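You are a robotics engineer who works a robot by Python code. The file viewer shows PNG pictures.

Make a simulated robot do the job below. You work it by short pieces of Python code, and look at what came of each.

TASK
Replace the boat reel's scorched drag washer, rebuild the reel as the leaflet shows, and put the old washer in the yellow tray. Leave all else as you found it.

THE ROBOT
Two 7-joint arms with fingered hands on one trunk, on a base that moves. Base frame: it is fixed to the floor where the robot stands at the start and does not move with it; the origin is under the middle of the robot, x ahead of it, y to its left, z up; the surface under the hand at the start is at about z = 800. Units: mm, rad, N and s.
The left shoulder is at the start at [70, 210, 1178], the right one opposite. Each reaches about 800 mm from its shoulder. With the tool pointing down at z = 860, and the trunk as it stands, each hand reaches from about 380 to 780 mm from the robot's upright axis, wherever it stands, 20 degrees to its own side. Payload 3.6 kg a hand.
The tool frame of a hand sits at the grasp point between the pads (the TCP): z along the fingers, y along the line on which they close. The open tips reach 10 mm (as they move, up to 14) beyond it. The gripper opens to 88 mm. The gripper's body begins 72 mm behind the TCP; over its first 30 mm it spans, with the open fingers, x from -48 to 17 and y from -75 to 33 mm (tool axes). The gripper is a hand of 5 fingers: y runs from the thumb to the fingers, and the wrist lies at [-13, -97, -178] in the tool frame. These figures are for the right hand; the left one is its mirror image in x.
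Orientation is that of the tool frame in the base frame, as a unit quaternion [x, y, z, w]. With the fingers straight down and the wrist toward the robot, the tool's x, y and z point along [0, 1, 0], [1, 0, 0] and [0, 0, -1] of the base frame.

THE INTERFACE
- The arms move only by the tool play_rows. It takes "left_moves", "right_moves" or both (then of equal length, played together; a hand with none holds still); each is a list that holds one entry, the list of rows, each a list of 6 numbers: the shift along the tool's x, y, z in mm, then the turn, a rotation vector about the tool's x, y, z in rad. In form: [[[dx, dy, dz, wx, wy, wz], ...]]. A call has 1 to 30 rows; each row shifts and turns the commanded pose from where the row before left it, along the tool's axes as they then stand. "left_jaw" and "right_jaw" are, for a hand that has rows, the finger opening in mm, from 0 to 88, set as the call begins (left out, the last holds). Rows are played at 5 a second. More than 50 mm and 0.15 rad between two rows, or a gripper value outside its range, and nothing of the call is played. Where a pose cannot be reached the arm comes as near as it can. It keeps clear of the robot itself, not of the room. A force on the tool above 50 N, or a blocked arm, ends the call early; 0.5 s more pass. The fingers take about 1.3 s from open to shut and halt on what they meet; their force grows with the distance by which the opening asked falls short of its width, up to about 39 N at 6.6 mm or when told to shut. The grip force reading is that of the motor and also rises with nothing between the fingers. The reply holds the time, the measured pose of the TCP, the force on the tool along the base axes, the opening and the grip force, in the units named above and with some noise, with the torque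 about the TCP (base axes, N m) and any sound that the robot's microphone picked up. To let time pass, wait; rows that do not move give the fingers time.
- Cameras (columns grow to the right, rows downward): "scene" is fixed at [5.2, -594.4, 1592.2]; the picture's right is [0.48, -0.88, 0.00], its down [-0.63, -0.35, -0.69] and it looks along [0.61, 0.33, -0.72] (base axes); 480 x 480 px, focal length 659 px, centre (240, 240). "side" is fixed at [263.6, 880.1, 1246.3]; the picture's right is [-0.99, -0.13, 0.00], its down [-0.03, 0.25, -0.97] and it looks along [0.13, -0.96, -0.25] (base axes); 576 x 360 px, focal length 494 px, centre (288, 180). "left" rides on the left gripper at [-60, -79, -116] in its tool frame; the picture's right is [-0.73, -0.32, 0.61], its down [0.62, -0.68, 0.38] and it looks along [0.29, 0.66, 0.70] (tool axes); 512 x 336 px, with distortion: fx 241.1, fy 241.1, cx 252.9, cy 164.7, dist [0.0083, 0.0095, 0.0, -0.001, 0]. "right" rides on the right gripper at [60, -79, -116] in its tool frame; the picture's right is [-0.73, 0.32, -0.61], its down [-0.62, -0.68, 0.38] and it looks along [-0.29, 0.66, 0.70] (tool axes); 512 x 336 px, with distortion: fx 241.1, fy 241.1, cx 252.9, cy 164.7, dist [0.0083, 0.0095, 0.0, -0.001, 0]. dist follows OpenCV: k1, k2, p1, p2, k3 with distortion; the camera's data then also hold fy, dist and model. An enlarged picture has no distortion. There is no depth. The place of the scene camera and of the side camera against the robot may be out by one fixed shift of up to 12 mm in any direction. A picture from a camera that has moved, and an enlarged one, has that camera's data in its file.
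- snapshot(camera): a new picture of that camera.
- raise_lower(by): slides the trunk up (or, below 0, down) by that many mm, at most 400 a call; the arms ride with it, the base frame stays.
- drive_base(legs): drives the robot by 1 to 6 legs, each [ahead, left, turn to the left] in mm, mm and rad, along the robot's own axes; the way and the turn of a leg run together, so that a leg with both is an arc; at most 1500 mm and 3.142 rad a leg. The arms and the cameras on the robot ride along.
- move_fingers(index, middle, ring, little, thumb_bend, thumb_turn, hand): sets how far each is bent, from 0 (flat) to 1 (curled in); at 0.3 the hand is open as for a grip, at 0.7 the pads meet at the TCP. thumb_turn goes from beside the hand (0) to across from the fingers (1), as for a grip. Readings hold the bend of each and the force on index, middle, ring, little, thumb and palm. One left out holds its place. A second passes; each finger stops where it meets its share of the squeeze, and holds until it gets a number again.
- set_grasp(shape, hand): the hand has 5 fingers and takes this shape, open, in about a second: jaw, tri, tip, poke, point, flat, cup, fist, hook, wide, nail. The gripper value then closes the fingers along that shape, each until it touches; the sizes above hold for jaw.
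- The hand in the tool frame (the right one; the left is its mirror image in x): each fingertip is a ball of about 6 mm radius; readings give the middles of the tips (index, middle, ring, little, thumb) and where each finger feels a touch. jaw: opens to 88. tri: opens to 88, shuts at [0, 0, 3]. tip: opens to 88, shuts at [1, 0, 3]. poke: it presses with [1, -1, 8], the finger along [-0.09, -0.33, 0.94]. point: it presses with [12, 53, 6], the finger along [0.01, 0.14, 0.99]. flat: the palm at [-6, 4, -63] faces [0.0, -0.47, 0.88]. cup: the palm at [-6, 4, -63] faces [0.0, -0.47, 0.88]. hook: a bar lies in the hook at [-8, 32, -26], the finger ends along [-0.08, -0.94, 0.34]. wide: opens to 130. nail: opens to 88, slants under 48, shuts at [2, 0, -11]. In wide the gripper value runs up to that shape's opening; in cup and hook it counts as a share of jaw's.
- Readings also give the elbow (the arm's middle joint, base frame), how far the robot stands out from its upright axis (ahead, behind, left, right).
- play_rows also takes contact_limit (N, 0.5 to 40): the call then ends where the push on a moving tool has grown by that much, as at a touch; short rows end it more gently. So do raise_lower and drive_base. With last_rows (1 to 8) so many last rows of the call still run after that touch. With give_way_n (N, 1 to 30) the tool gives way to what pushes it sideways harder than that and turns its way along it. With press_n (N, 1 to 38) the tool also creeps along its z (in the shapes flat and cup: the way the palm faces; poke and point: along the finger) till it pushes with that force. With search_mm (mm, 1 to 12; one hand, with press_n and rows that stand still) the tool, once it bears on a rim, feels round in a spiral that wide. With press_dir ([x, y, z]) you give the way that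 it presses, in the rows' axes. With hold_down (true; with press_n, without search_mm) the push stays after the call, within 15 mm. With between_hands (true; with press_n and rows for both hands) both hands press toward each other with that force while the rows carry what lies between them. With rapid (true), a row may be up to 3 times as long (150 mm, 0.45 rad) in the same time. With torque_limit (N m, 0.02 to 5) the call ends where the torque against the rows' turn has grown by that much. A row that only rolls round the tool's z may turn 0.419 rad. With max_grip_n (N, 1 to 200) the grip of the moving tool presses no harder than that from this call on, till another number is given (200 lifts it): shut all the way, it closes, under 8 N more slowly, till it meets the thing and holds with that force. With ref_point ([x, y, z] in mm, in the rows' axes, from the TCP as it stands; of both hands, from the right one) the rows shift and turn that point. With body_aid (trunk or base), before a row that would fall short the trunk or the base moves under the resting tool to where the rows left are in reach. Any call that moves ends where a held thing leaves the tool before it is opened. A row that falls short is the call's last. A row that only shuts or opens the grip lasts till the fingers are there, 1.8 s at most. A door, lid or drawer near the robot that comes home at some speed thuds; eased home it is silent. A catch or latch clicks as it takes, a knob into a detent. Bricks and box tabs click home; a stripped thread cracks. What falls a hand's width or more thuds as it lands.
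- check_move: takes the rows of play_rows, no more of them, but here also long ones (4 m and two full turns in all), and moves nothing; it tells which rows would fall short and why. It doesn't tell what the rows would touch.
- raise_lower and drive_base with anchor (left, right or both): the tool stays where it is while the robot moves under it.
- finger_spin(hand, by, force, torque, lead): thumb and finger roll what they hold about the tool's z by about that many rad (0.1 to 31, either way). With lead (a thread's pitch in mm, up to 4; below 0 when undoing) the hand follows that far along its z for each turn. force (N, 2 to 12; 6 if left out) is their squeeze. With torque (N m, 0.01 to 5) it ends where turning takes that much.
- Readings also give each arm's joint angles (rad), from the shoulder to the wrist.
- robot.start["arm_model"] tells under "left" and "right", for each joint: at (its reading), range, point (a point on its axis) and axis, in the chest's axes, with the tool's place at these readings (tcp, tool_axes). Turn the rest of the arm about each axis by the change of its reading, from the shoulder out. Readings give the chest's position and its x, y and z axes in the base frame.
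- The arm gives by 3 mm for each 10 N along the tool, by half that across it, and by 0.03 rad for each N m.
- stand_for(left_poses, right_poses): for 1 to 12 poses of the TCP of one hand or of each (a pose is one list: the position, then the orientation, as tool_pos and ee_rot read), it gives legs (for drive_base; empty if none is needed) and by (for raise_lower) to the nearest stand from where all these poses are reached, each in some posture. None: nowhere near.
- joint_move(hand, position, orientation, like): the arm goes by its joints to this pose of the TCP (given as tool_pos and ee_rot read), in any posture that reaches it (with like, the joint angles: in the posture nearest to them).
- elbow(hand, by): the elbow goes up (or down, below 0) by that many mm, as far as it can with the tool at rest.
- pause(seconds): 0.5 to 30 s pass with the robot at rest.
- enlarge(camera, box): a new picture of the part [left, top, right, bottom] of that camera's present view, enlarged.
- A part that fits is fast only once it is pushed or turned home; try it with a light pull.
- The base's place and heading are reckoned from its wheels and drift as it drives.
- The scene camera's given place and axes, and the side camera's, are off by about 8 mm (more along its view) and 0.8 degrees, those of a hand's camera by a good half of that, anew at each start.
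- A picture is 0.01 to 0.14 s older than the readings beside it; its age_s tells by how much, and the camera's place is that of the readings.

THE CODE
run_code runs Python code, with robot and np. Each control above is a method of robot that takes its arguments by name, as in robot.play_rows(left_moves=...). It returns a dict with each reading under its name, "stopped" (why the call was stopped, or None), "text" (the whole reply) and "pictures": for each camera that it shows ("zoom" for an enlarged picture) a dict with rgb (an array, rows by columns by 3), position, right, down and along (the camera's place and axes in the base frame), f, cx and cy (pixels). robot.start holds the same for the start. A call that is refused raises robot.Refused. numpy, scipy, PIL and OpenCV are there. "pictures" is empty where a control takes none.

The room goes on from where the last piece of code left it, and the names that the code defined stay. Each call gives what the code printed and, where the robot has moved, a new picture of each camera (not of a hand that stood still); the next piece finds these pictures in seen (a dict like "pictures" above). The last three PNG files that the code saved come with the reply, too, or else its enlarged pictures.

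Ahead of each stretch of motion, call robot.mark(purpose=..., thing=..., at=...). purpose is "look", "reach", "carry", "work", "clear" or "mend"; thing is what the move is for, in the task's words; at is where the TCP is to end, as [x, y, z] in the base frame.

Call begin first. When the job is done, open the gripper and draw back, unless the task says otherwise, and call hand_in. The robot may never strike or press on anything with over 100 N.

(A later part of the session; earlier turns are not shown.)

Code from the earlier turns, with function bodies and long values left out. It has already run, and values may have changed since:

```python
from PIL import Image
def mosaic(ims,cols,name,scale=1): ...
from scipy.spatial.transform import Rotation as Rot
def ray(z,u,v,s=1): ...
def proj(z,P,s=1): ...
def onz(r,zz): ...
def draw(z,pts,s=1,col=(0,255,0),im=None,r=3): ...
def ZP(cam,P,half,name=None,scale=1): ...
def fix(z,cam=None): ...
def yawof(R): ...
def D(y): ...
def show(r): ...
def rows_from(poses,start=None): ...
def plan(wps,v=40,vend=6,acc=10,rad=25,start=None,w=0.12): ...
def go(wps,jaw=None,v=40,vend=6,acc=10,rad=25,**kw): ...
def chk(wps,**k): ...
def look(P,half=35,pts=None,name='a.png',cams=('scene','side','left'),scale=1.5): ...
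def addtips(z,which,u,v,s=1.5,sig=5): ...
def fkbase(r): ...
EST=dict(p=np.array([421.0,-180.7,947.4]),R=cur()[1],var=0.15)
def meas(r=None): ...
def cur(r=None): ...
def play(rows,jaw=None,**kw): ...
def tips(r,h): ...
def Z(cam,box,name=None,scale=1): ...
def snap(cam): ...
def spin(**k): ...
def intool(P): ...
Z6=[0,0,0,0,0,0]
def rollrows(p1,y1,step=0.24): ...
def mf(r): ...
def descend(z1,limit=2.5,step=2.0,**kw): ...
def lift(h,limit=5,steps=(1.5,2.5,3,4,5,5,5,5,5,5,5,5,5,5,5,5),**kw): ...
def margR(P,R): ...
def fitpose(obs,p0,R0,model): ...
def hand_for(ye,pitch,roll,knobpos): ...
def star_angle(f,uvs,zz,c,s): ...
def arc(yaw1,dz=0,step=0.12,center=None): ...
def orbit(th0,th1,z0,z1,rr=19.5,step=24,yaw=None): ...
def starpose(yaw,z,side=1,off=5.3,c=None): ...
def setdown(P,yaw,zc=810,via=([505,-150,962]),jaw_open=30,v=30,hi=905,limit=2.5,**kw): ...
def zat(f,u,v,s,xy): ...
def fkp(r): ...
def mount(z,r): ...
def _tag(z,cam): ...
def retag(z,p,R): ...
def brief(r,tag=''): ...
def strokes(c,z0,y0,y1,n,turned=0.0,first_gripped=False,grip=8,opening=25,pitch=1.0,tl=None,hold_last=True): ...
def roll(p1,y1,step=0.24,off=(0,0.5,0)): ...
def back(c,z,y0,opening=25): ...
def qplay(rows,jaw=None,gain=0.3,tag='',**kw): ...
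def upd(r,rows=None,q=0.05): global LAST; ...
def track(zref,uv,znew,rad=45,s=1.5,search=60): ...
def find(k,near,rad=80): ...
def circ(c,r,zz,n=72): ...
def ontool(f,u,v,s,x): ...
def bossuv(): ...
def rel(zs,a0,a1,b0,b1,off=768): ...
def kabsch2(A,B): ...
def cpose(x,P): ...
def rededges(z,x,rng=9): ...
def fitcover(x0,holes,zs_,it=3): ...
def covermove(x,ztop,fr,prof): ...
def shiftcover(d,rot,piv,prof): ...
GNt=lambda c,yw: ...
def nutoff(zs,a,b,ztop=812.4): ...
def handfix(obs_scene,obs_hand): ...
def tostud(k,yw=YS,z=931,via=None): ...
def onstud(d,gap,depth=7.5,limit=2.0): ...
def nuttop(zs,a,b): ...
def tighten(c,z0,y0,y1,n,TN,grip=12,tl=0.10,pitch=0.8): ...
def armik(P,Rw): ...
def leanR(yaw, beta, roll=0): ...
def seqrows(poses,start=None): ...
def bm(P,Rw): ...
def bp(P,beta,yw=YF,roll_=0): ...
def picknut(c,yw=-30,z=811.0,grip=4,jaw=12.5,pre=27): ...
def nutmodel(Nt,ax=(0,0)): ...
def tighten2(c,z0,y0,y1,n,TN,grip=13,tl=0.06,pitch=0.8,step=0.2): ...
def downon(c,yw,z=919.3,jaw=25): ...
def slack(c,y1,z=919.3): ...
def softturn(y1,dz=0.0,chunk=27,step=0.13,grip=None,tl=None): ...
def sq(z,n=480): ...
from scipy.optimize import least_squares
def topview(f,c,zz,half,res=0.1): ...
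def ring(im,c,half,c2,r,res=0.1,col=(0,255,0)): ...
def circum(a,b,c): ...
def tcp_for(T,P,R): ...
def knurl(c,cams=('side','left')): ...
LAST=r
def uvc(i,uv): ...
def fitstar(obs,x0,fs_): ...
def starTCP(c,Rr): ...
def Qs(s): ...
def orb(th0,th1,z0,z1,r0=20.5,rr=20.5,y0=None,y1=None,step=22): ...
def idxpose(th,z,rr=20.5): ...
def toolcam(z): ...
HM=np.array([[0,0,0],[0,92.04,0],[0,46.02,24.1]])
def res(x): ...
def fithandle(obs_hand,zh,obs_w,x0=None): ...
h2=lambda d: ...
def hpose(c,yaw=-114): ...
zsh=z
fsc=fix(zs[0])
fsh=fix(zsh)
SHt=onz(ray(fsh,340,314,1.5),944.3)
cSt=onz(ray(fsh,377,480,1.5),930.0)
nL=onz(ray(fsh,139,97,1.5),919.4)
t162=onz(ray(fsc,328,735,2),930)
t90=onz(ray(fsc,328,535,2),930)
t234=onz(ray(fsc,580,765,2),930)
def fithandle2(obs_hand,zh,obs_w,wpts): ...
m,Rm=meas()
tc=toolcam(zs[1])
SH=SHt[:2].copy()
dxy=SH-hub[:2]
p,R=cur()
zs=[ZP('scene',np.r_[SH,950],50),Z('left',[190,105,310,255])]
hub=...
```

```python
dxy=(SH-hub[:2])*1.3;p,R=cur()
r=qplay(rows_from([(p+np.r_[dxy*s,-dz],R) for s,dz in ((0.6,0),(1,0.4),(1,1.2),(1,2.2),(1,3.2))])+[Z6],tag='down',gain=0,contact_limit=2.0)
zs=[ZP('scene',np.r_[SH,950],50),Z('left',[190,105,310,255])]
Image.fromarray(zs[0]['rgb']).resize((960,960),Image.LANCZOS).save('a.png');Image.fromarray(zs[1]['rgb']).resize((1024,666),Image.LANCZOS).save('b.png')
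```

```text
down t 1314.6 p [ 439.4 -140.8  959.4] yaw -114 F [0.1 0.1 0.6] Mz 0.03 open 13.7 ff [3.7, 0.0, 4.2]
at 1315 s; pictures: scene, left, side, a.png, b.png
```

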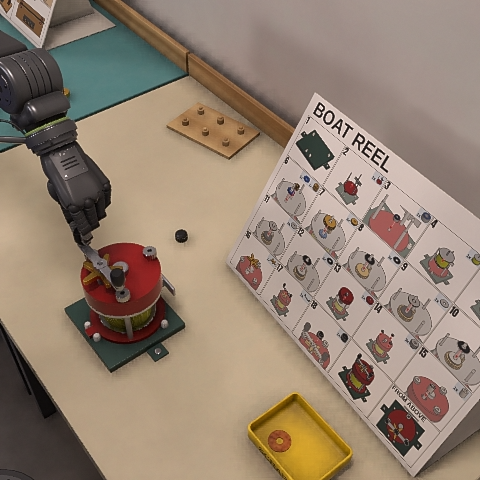

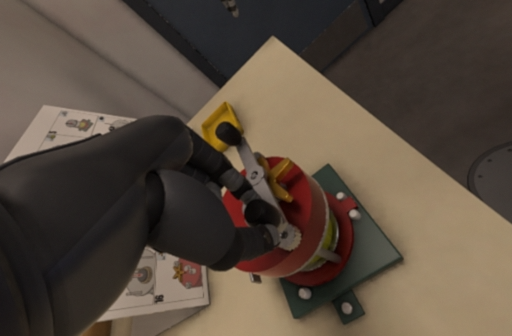

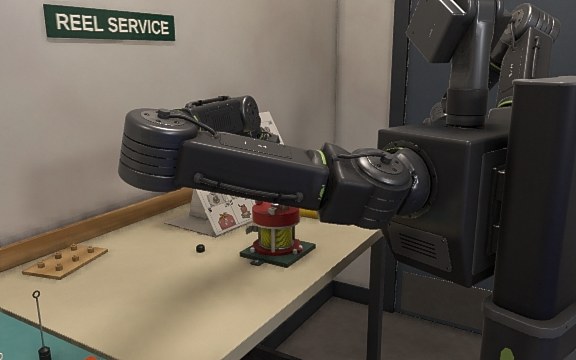

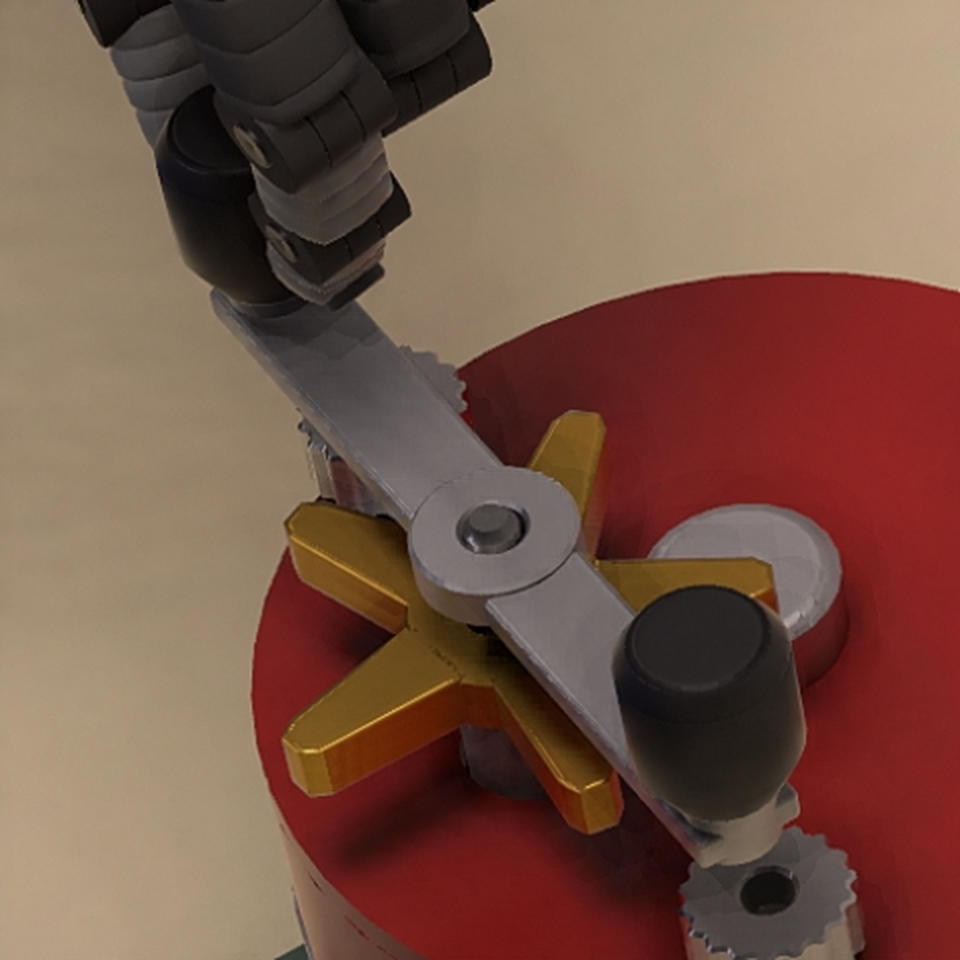

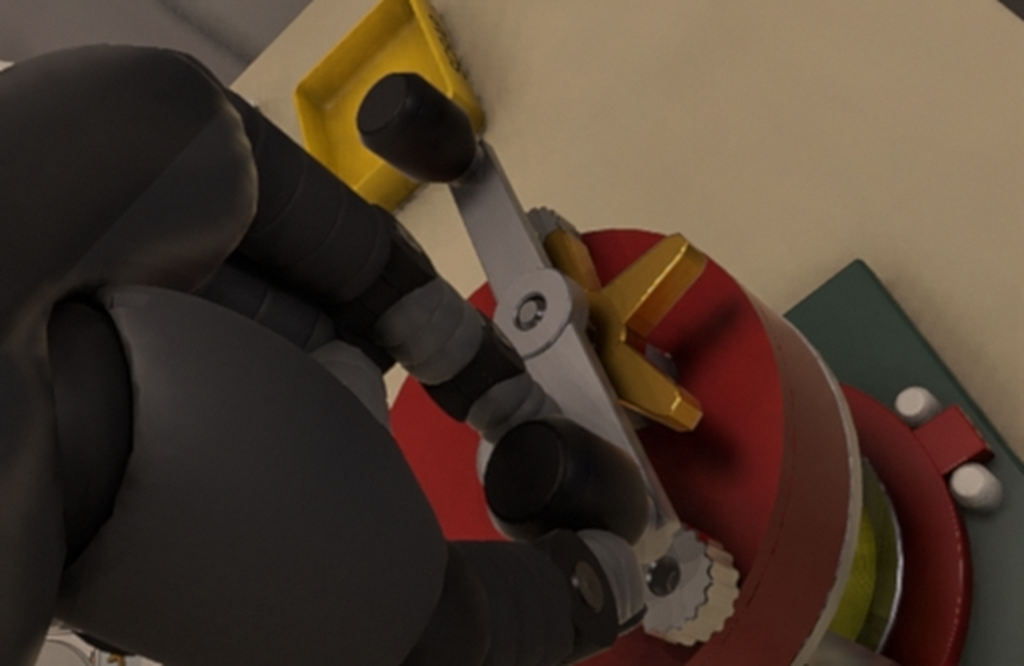

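```python
p,R=cur()
r=qplay(rows_from([(p+[0,0,-dz],R) for dz in (1,2.6,4.4,6,7.2,8.1)])+[Z6],tag='down',gain=0,contact_limit=2.0)
zs=[ZP('scene',np.r_[SH,945],50),Z('left',[190,105,310,255])]
Image.fromarray(zs[0]['rgb']).resize((960,960),Image.LANCZOS).save('a.png');Image.fromarray(zs[1]['rgb']).resize((1024,666),Image.LANCZOS).save('b.png')
```

```text
down t 1316.1 p [ 438.7 -140.6  950.7] yaw -114 F [0.  1.2 0.2] Mz 0.01 open 13.8 ff [4.0, 0.0, 4.2]
at 1316 s; pictures: scene, left, side, a.png, b.png
```

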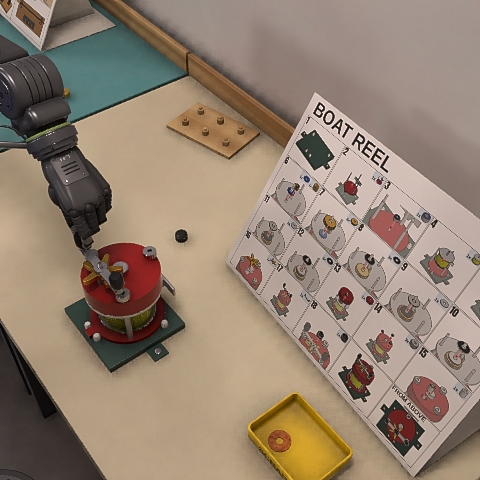

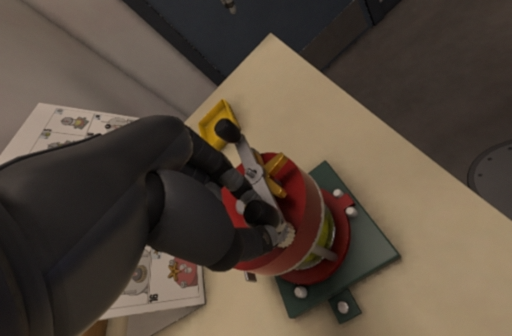

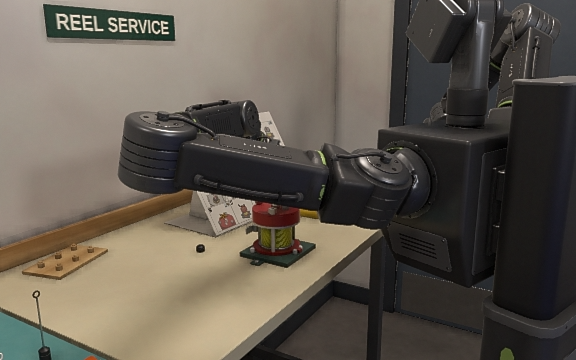

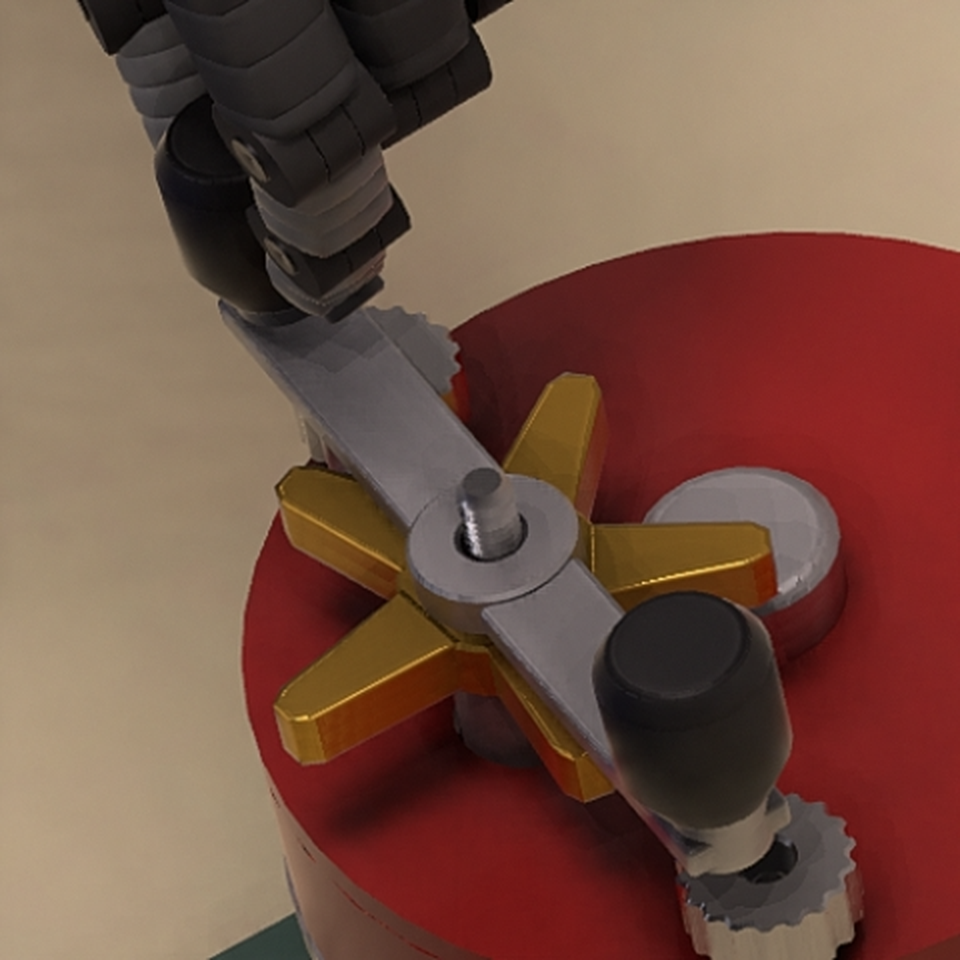

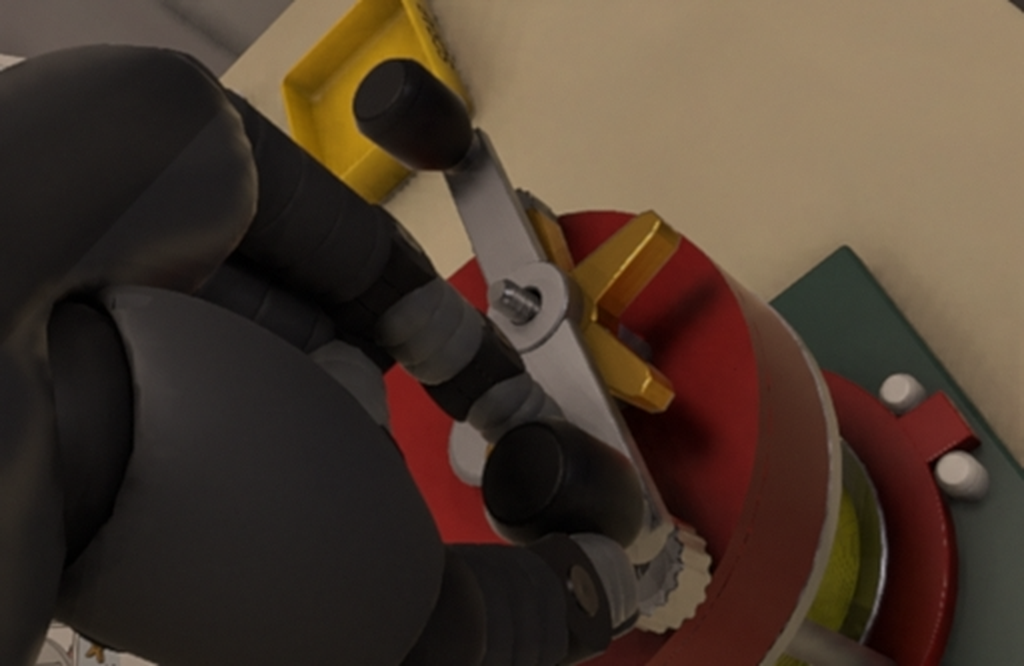

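```python
CN=np.array([617.5,-176.0]);YC=-35
robot.mark(purpose='clear',thing='handle',at=[439.,-140.,985.])
r=qplay([Z6,Z6,Z6,[0,0,-2,0,0,0],[0,0,-5,0,0,0]],jaw=28,tag='open')
robot.mark(purpose='reach',thing='cap nut',at=[*map(float,CN),811.7])
p,R=cur()
wps=[(np.r_[p[:2],992],R),(np.array([545,-140,985.]),D(-80)),(np.r_[CN+[-5,3],900],D(YC-5)),(np.r_[CN,845],D(YC))]
chk(wps,rad=22)
r=go(wps,rad=22)
zs=look(np.r_[CN,812],26,pts=circ(CN,6.5,815.3,12),name='a.png')
zr_=[ZP(c,np.r_[SH,940],55) for c in ('scene','side')];mosaic([sq(zr_[0],720),np.array(Image.fromarray(zr_[1]['rgb']).resize((1152,720),Image.LANCZOS))],2,'b.png')
```

```text
open t 1318.6 p [ 439.9 -141.3  957.5] yaw -114 F [-0.4 -0.1 -0.5] Mz -0.04 open 26.5 ff [0.0, 0.0, 0.0]  
17 every row is in reach
left fingertips at the last pose, as now bent (base frame): [[634.0, -187.0, 842.0], [619.0, -168.0, 885.0], [625.0, -155.0, 891.0], [629.0, -147.0, 897.0], [600.0, -164.0, 842.0]]
t 1322.5 stop: None | p [ 617.  -176.3  845. ] yaw -35.3 tilt [-0.11  0.2 ] F [-0.1, 0.9, 0.2] M [0.0, -0.01, 0.03] open 26.6 grip 0.0 ff [0.0, 0.0, 0.0, 0.0, 0.1, 0.0]
   tips [[0.3, 19.3, 2.4], [7.1, -2.3, -40.1], [20.4, -5.3, -46.4], [30.9, -6.5, -52.6], [0.4, -21.0, 2.5]] q [1.948, 0.874, -2.135, 1.906, 1.044, -1.018, 1.379] chest z 1049.8
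   * left joints allow a turn about the tool's z of: [2.094, -1.396]
   est [ 617.26 -176.15  845.  ]
at 1323 s; pictures: scene, left, side, a.png
```

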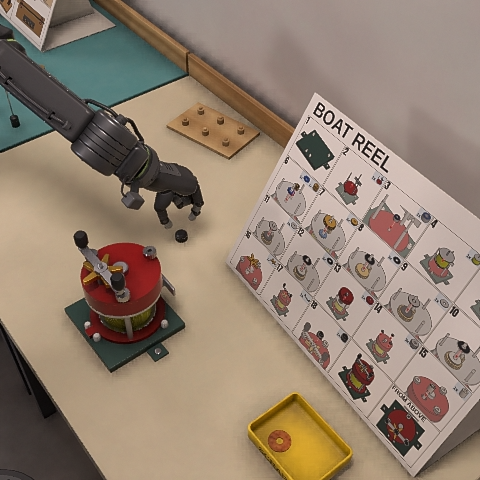

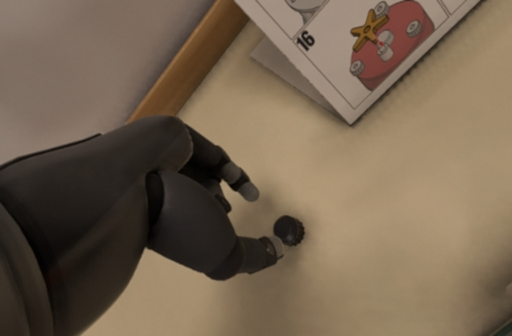

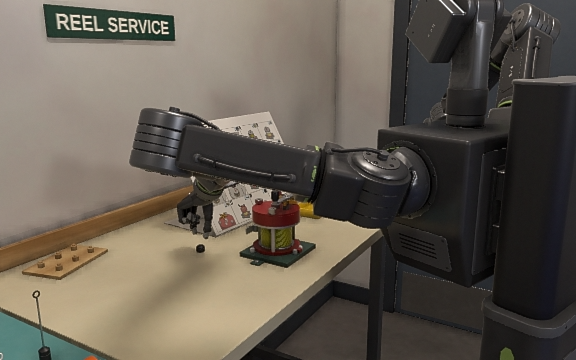

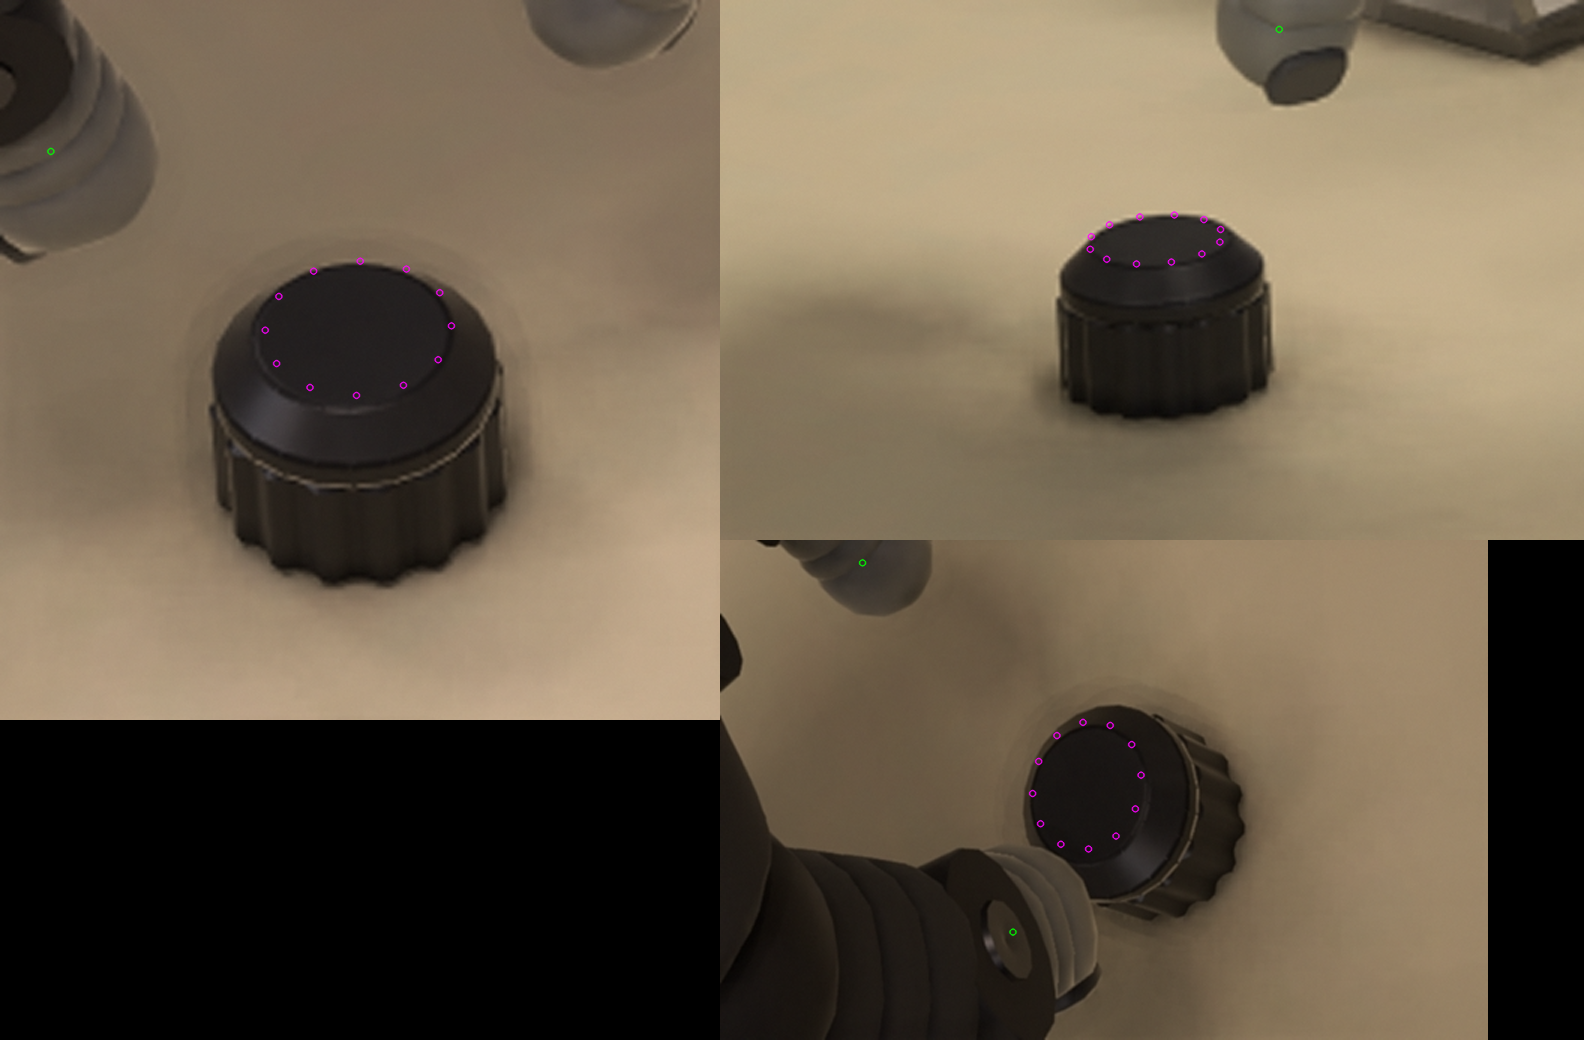

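```python
N=nuttop(zs,(352,337),(1159,242));CN=N[:2].copy()
def handpos(zh,uv,Pw,extra=()):
    """true TCP from one hand-camera ray to a known point, plus fingertips seen by the fixed cameras"""
    tc=toolcam(zh);m,Rm=meas()
    def res(d):
        T=Rm.inv().apply(Pw-m-d);o=list(2*(proj(tc,T)-np.array(uv))*np.linalg.norm(T-tc['position'])/tc['f'])
        for z,Tt,u_ in extra:
            f=fix(z);P=m+d+Rm.apply(Tt);o+=list((proj(f,P)-np.array(u_))*np.linalg.norm(P-f['position'])/f['f'])
        return np.r_[o,0.4*d]
    so=least_squares(res,np.zeros(3));print('hand',m+so.x,'shift',so.x,'res',np.round(so.fun[:-3],1));return m+so.x
ft=np.array(LAST['left_fingertips'])
hp=handpos(zs[2],uvc(2,(1090,793)),N,[(zs[0],ft[4],uvc(0,(64,160))),(zs[1],ft[4],uvc(1,(1289,20)))])
Image.fromarray(zr_[0]['rgb']).resize((960,960),Image.LANCZOS).save('b.png');Image.fromarray(zr_[1]['rgb']).resize((1152,720),Image.LANCZOS).save('c.png')
```

```text
[ 616.96 -175.86  815.  ] [0.16, 0.16]
hand [ 617.06 -177.09  845.56] shift [ 0.06 -0.79  0.56] res [-0.6  0.  -0.3 -0.6 -0.6 -0. ]
at 1323 s; pictures: b.png, c.png
```

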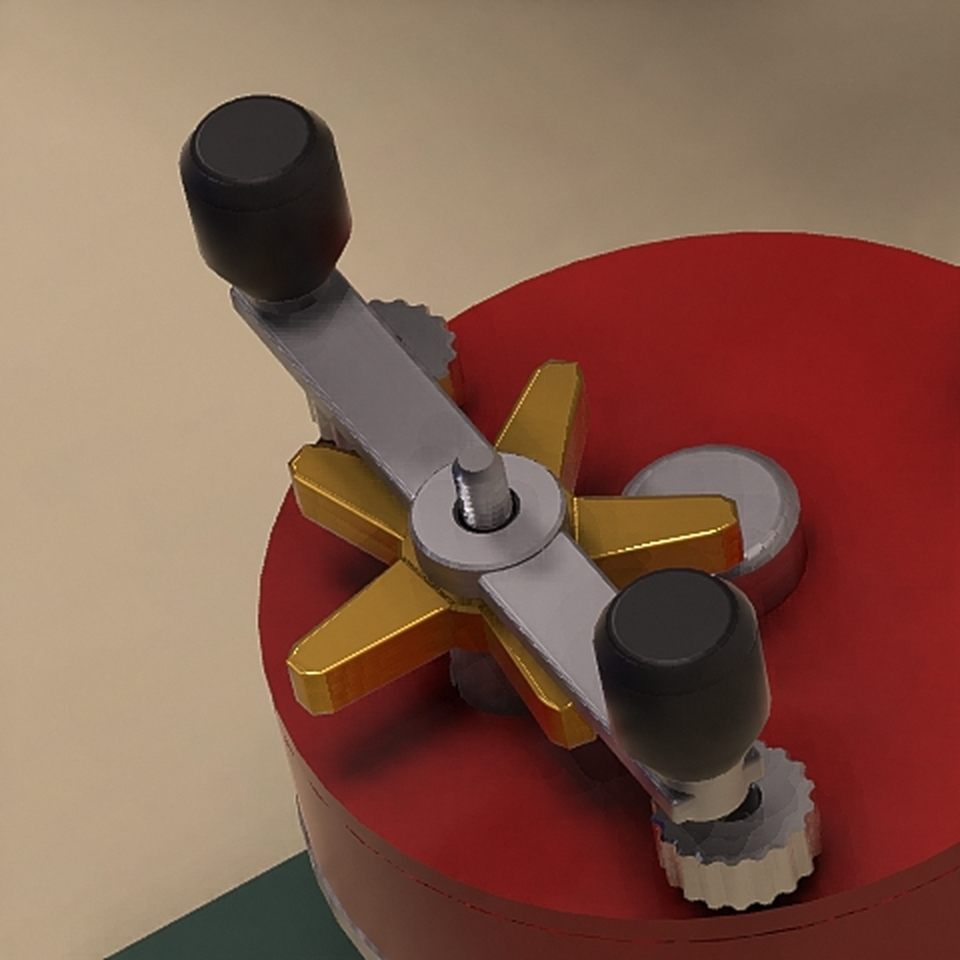

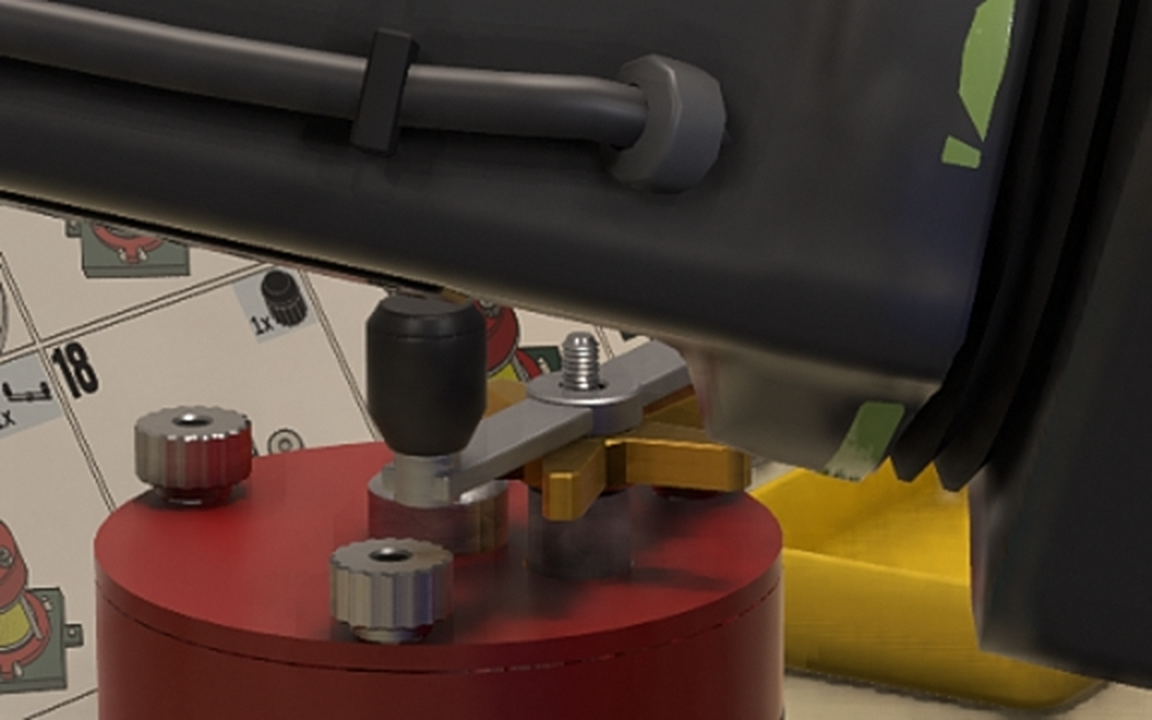

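```python
f=fix(zr_[0]);ka,kb=onz(ray(f,251,137,2),960.3),onz(ray(f,678,617,2),960.3);print(ka,kb,np.degrees(np.arctan2(*(kb-ka)[[1,0]])),onz(ray(f,477,457,2),944.3))
EST['p']=hp.copy();p,R=cur();g=CN-D(YC).apply([0,-0.3,0])[:2]
r=qplay(rows_from([(np.r_[p[:2]+(g-p[:2])*s,p[2]+(811.4-p[2])*t],D(YC)) for s,t in ((0.4,0.08),(0.75,0.22),(0.95,0.42),(1,0.62),(1,0.78),(1,0.9),(1,0.96),(1,1))]),jaw=30,tag='down',gain=0,contact_limit=2.5)
zs=look(np.r_[CN,811],26,pts=circ(CN,6.5,815.1,12),name='a.png')
Image.fromarray(draw(toolcam(zs[2]),np.vstack([circ([0,0],6.8,-3.6,16),[[0,0,-3.6]]]),2)).save('b.png');print(r['left_fingertips'])
```

```text
[ 436.35 -139.2   960.3 ] [ 399.68 -224.88  960.3 ] -113.17289044001294 [ 418.64 -181.29  944.3 ]
down t 1324.7 p [ 619.1 -175.9  809.9] yaw -35 F [-0.2  0.1 -0.1] Mz 0.0 open 28.0 ff [0.0, 0.0, 0.1]  
[[0.7, 20.4, 4.2], [7.1, -2.3, -40.1], [20.4, -5.3, -46.4], [30.9, -6.5, -52.6], [0.4, -21.0, 2.5]]
at 1325 s; pictures: scene, left, side, a.png, b.png
```

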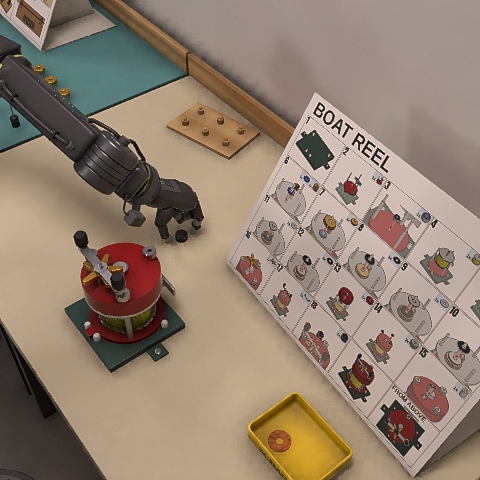

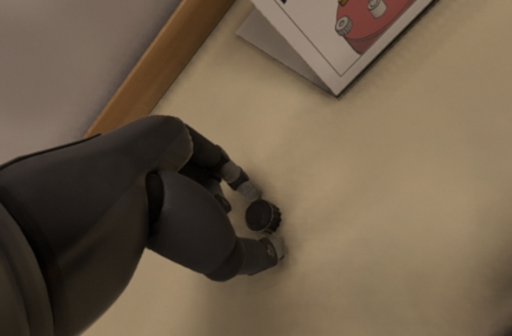

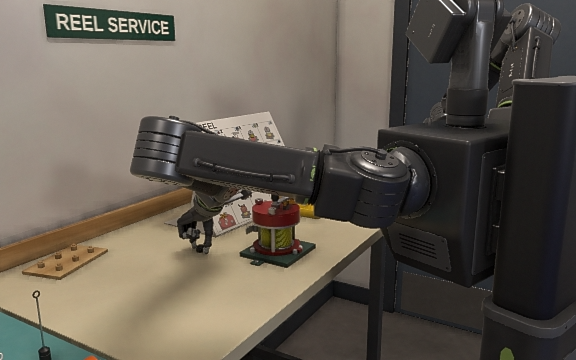

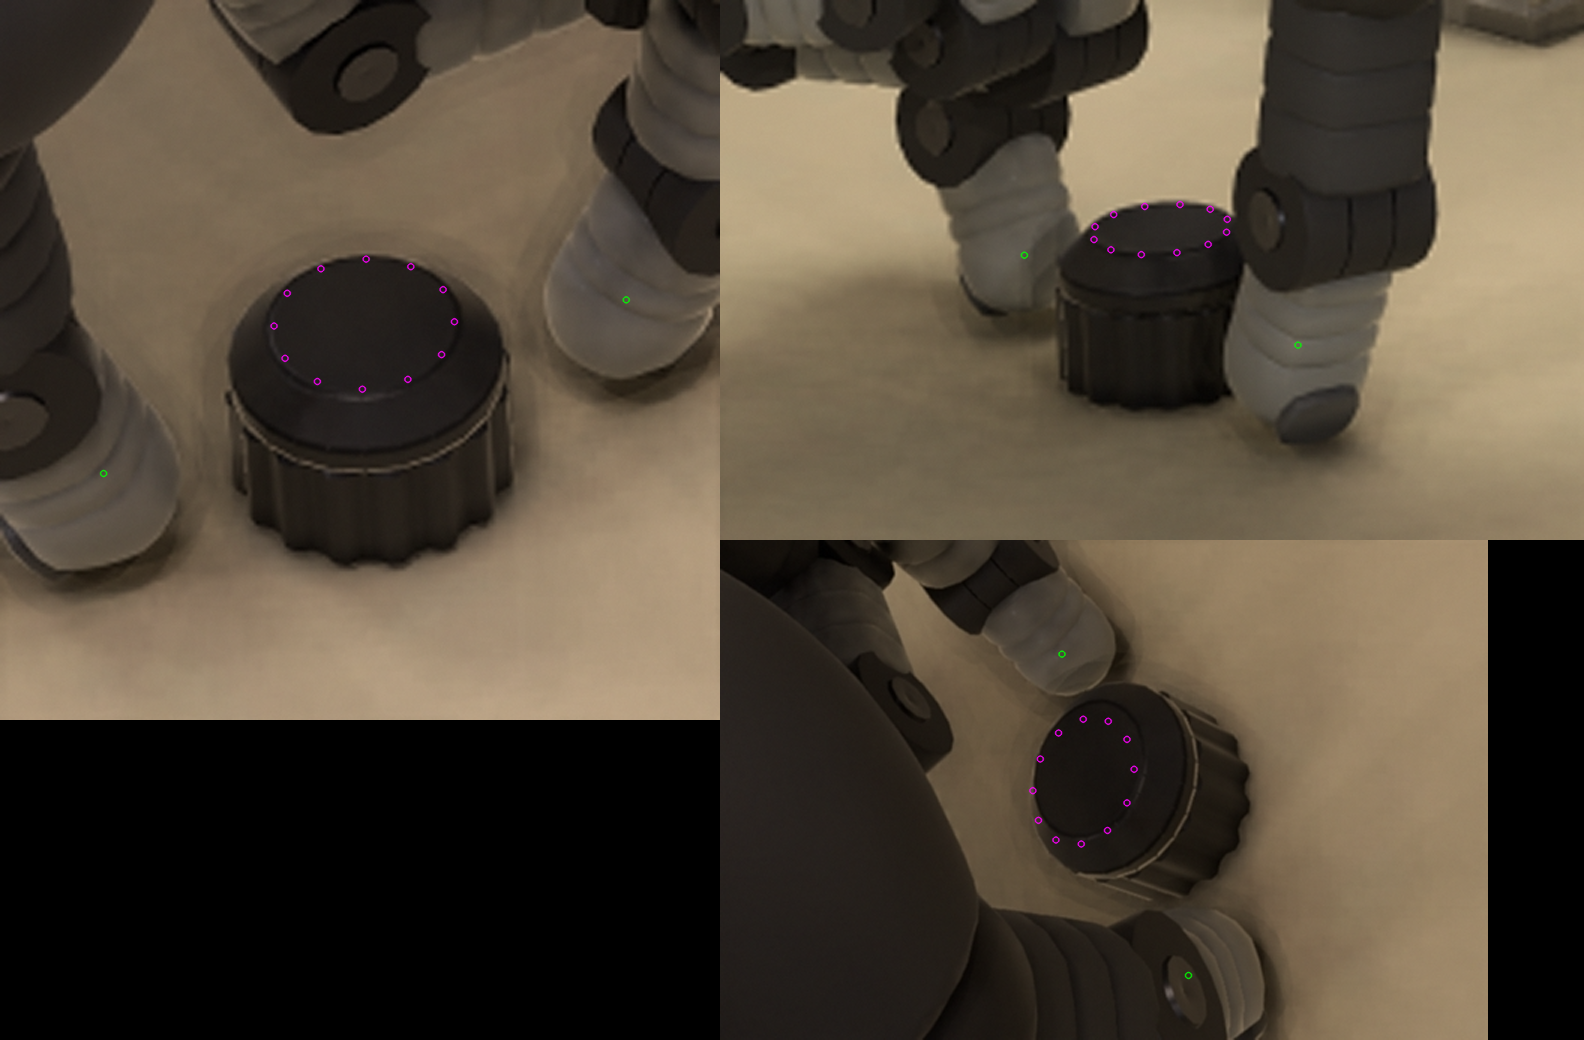

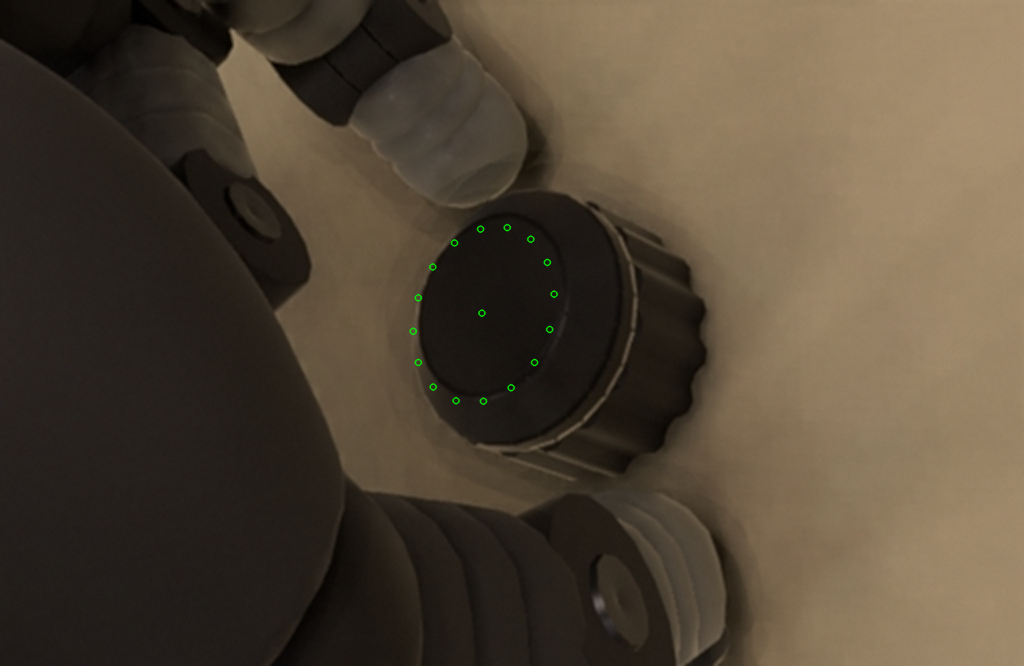

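```python
r=qplay([[-0.5,0,0,0,0,0]]+[Z6]*6,jaw=12.5,max_grip_n=5,tag='grip',gain=0);print(r['left_fingertips'],r.get('left_touch'))
robot.mark(purpose='carry',thing='cap nut',at=[*map(float,SH),952.])
p,R=cur()
r=qplay(rows_from([(p+[0,0,z],R) for z in (1.5,4,8,13,17)])+[Z6],tag='lift',gain=0.2);print(r['left_fingertips'],r.get('left_touch'))
zs=look(np.r_[CN,828],26,name='a.png');zcap=Z('left',[225,185,305,255])
```

```text
grip t 1326.6 p [ 616.9 -175.3  811. ] yaw -35 F [-0.11 -0.02  0.46] Mz 0.02 open 18.6 ff [4.3, 0.0, 4.3]  
[[0.7, 14.3, 3.1], [6.8, -3.4, -46.9], [19.7, -4.5, -52.7], [29.9, -6.1, -58.2], [-0.5, -14.2, 2.5]] [[-0.8, 10.1, 3.2], None, None, None, [-1.0, -9.7, 0.8]]
lift t 1328.1 p [ 616.3 -175.6  828.6] yaw -35 F [ 0.1 -0.6 -0.4] Mz -0.01 open 18.6 ff [4.2, 0.0, 4.2]  
[[0.7, 14.3, 3.1], [6.8, -3.4, -46.9], [19.7, -4.5, -52.7], [30.7, -4.5, -58.5], [-0.5, -14.2, 2.5]] [[0.7, 9.9, 3.9], None, None, None, [-0.9, -10.4, 2.0]]
at 1328 s; pictures: scene, left, side, a.png
```

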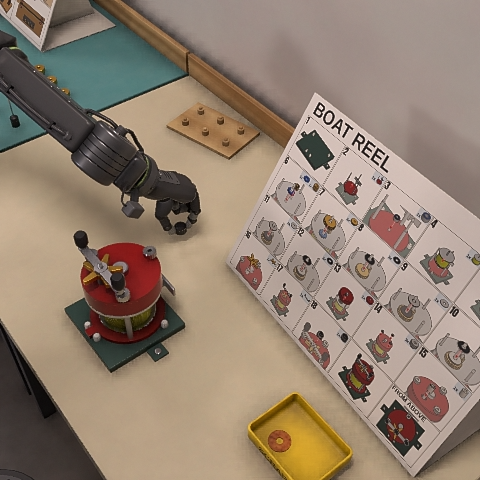

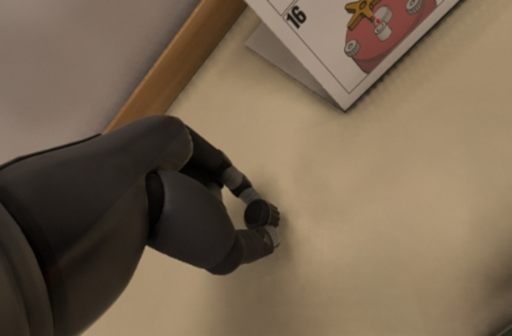

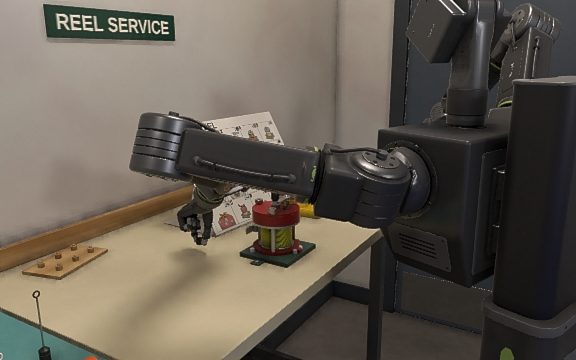

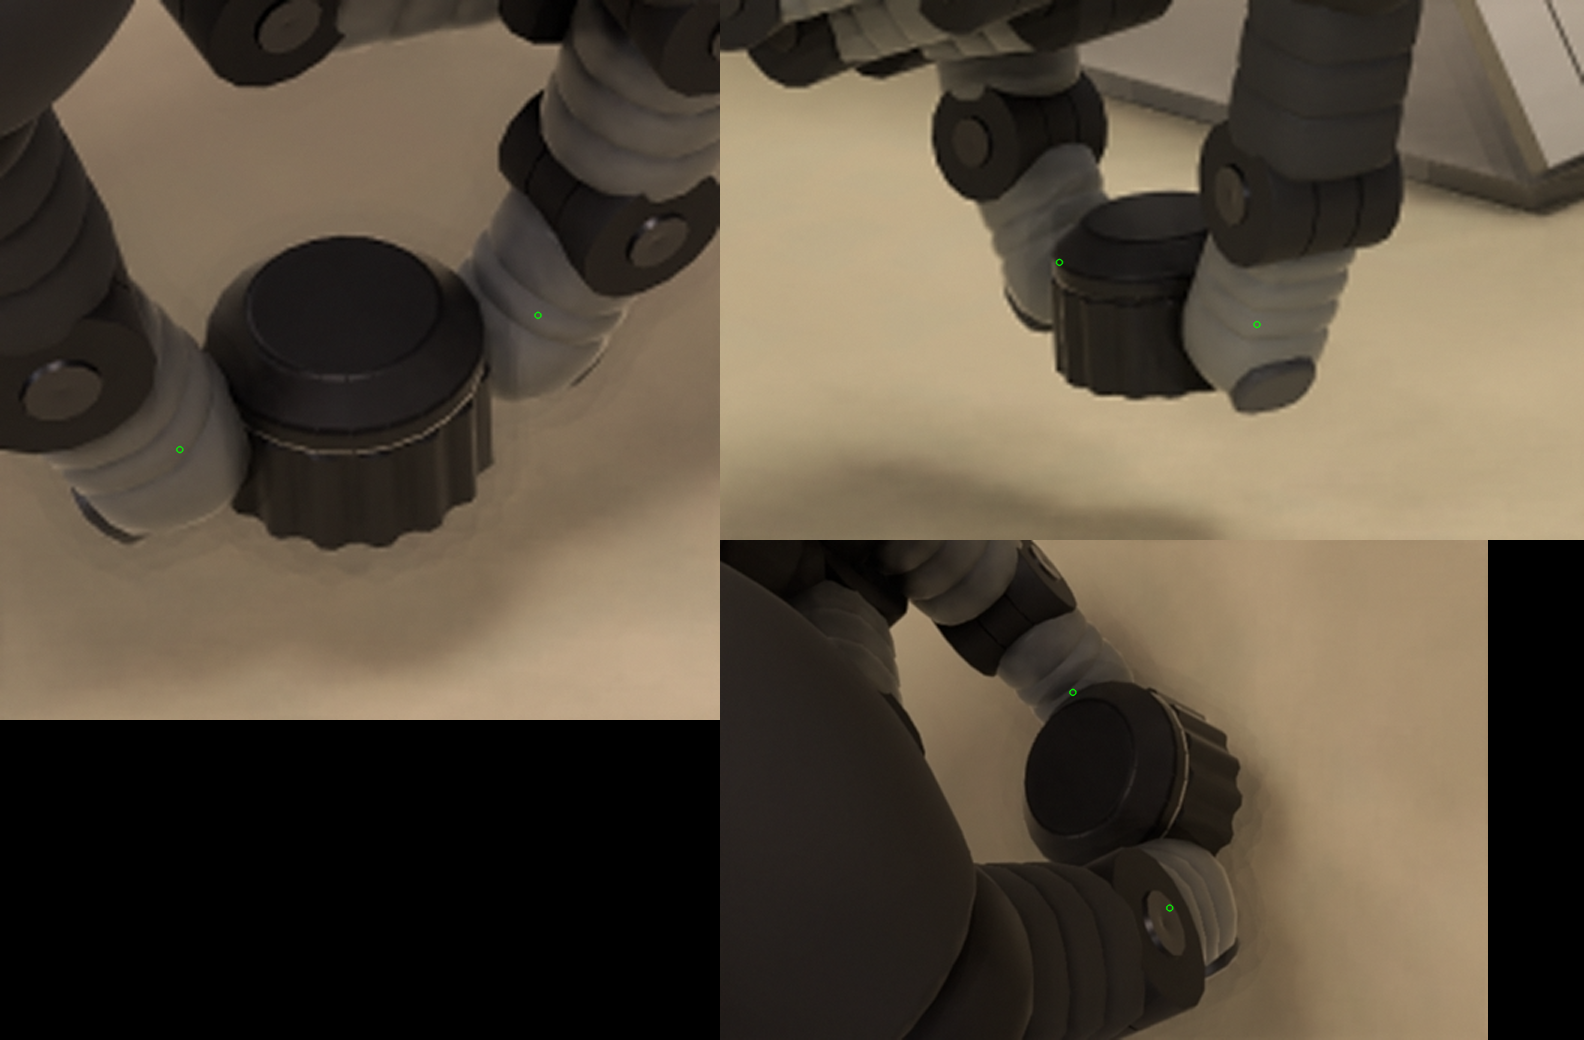

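```python
YH=-16
wps=[(np.array([608,-176,895.]),D(-37)),(np.array([550,-182,972.]),D(-35)),(np.array([450,-190,972.]),D(-20)),(np.r_[SH,962],D(YH))]
chk(wps,v=16,rad=35,acc=4,vend=3)
r=go(wps,v=16,rad=35,acc=4,vend=3)
zs=look(np.r_[SH,952],24,name='a.png')
```

```text
22 every row is in reach
left fingertips at the last pose, as now bent (base frame): [[432.0, -184.0, 958.0], [418.0, -172.0, 1008.0], [419.0, -158.0, 1014.0], [422.0, -149.0, 1019.0], [405.0, -176.0, 959.0]]
t 1333.0 stop: None | p [ 417.9 -181.   959.6] yaw -16.0 tilt [0.09 0.07] F [0.6, -0.4, 0.1] M [0.0, -0.01, 0.01] open 18.7 grip 5.1 ff [4.1, 0.0, 0.0, 0.1, 4.1, 0.1]
   tips [[0.7, 14.3, 3.1], [6.8, -3.4, -46.9], [19.7, -4.5, -52.7], [30.7, -4.5, -58.5], [-0.5, -14.2, 2.5]] q [2.559, 0.347, -2.204, 2.238, 1.641, -1.239, 2.133] chest z 1048.0
   * left_touch: [[-0.6, 9.9, 3.7], -, -, -, [-1.5, -10.5, 3.0]]
   * left joints allow a turn about the tool's z of: [2.967, -1.222]
   est [ 418.22 -181.12  960.83]
at 1333 s; pictures: scene, left, side, a.png
```

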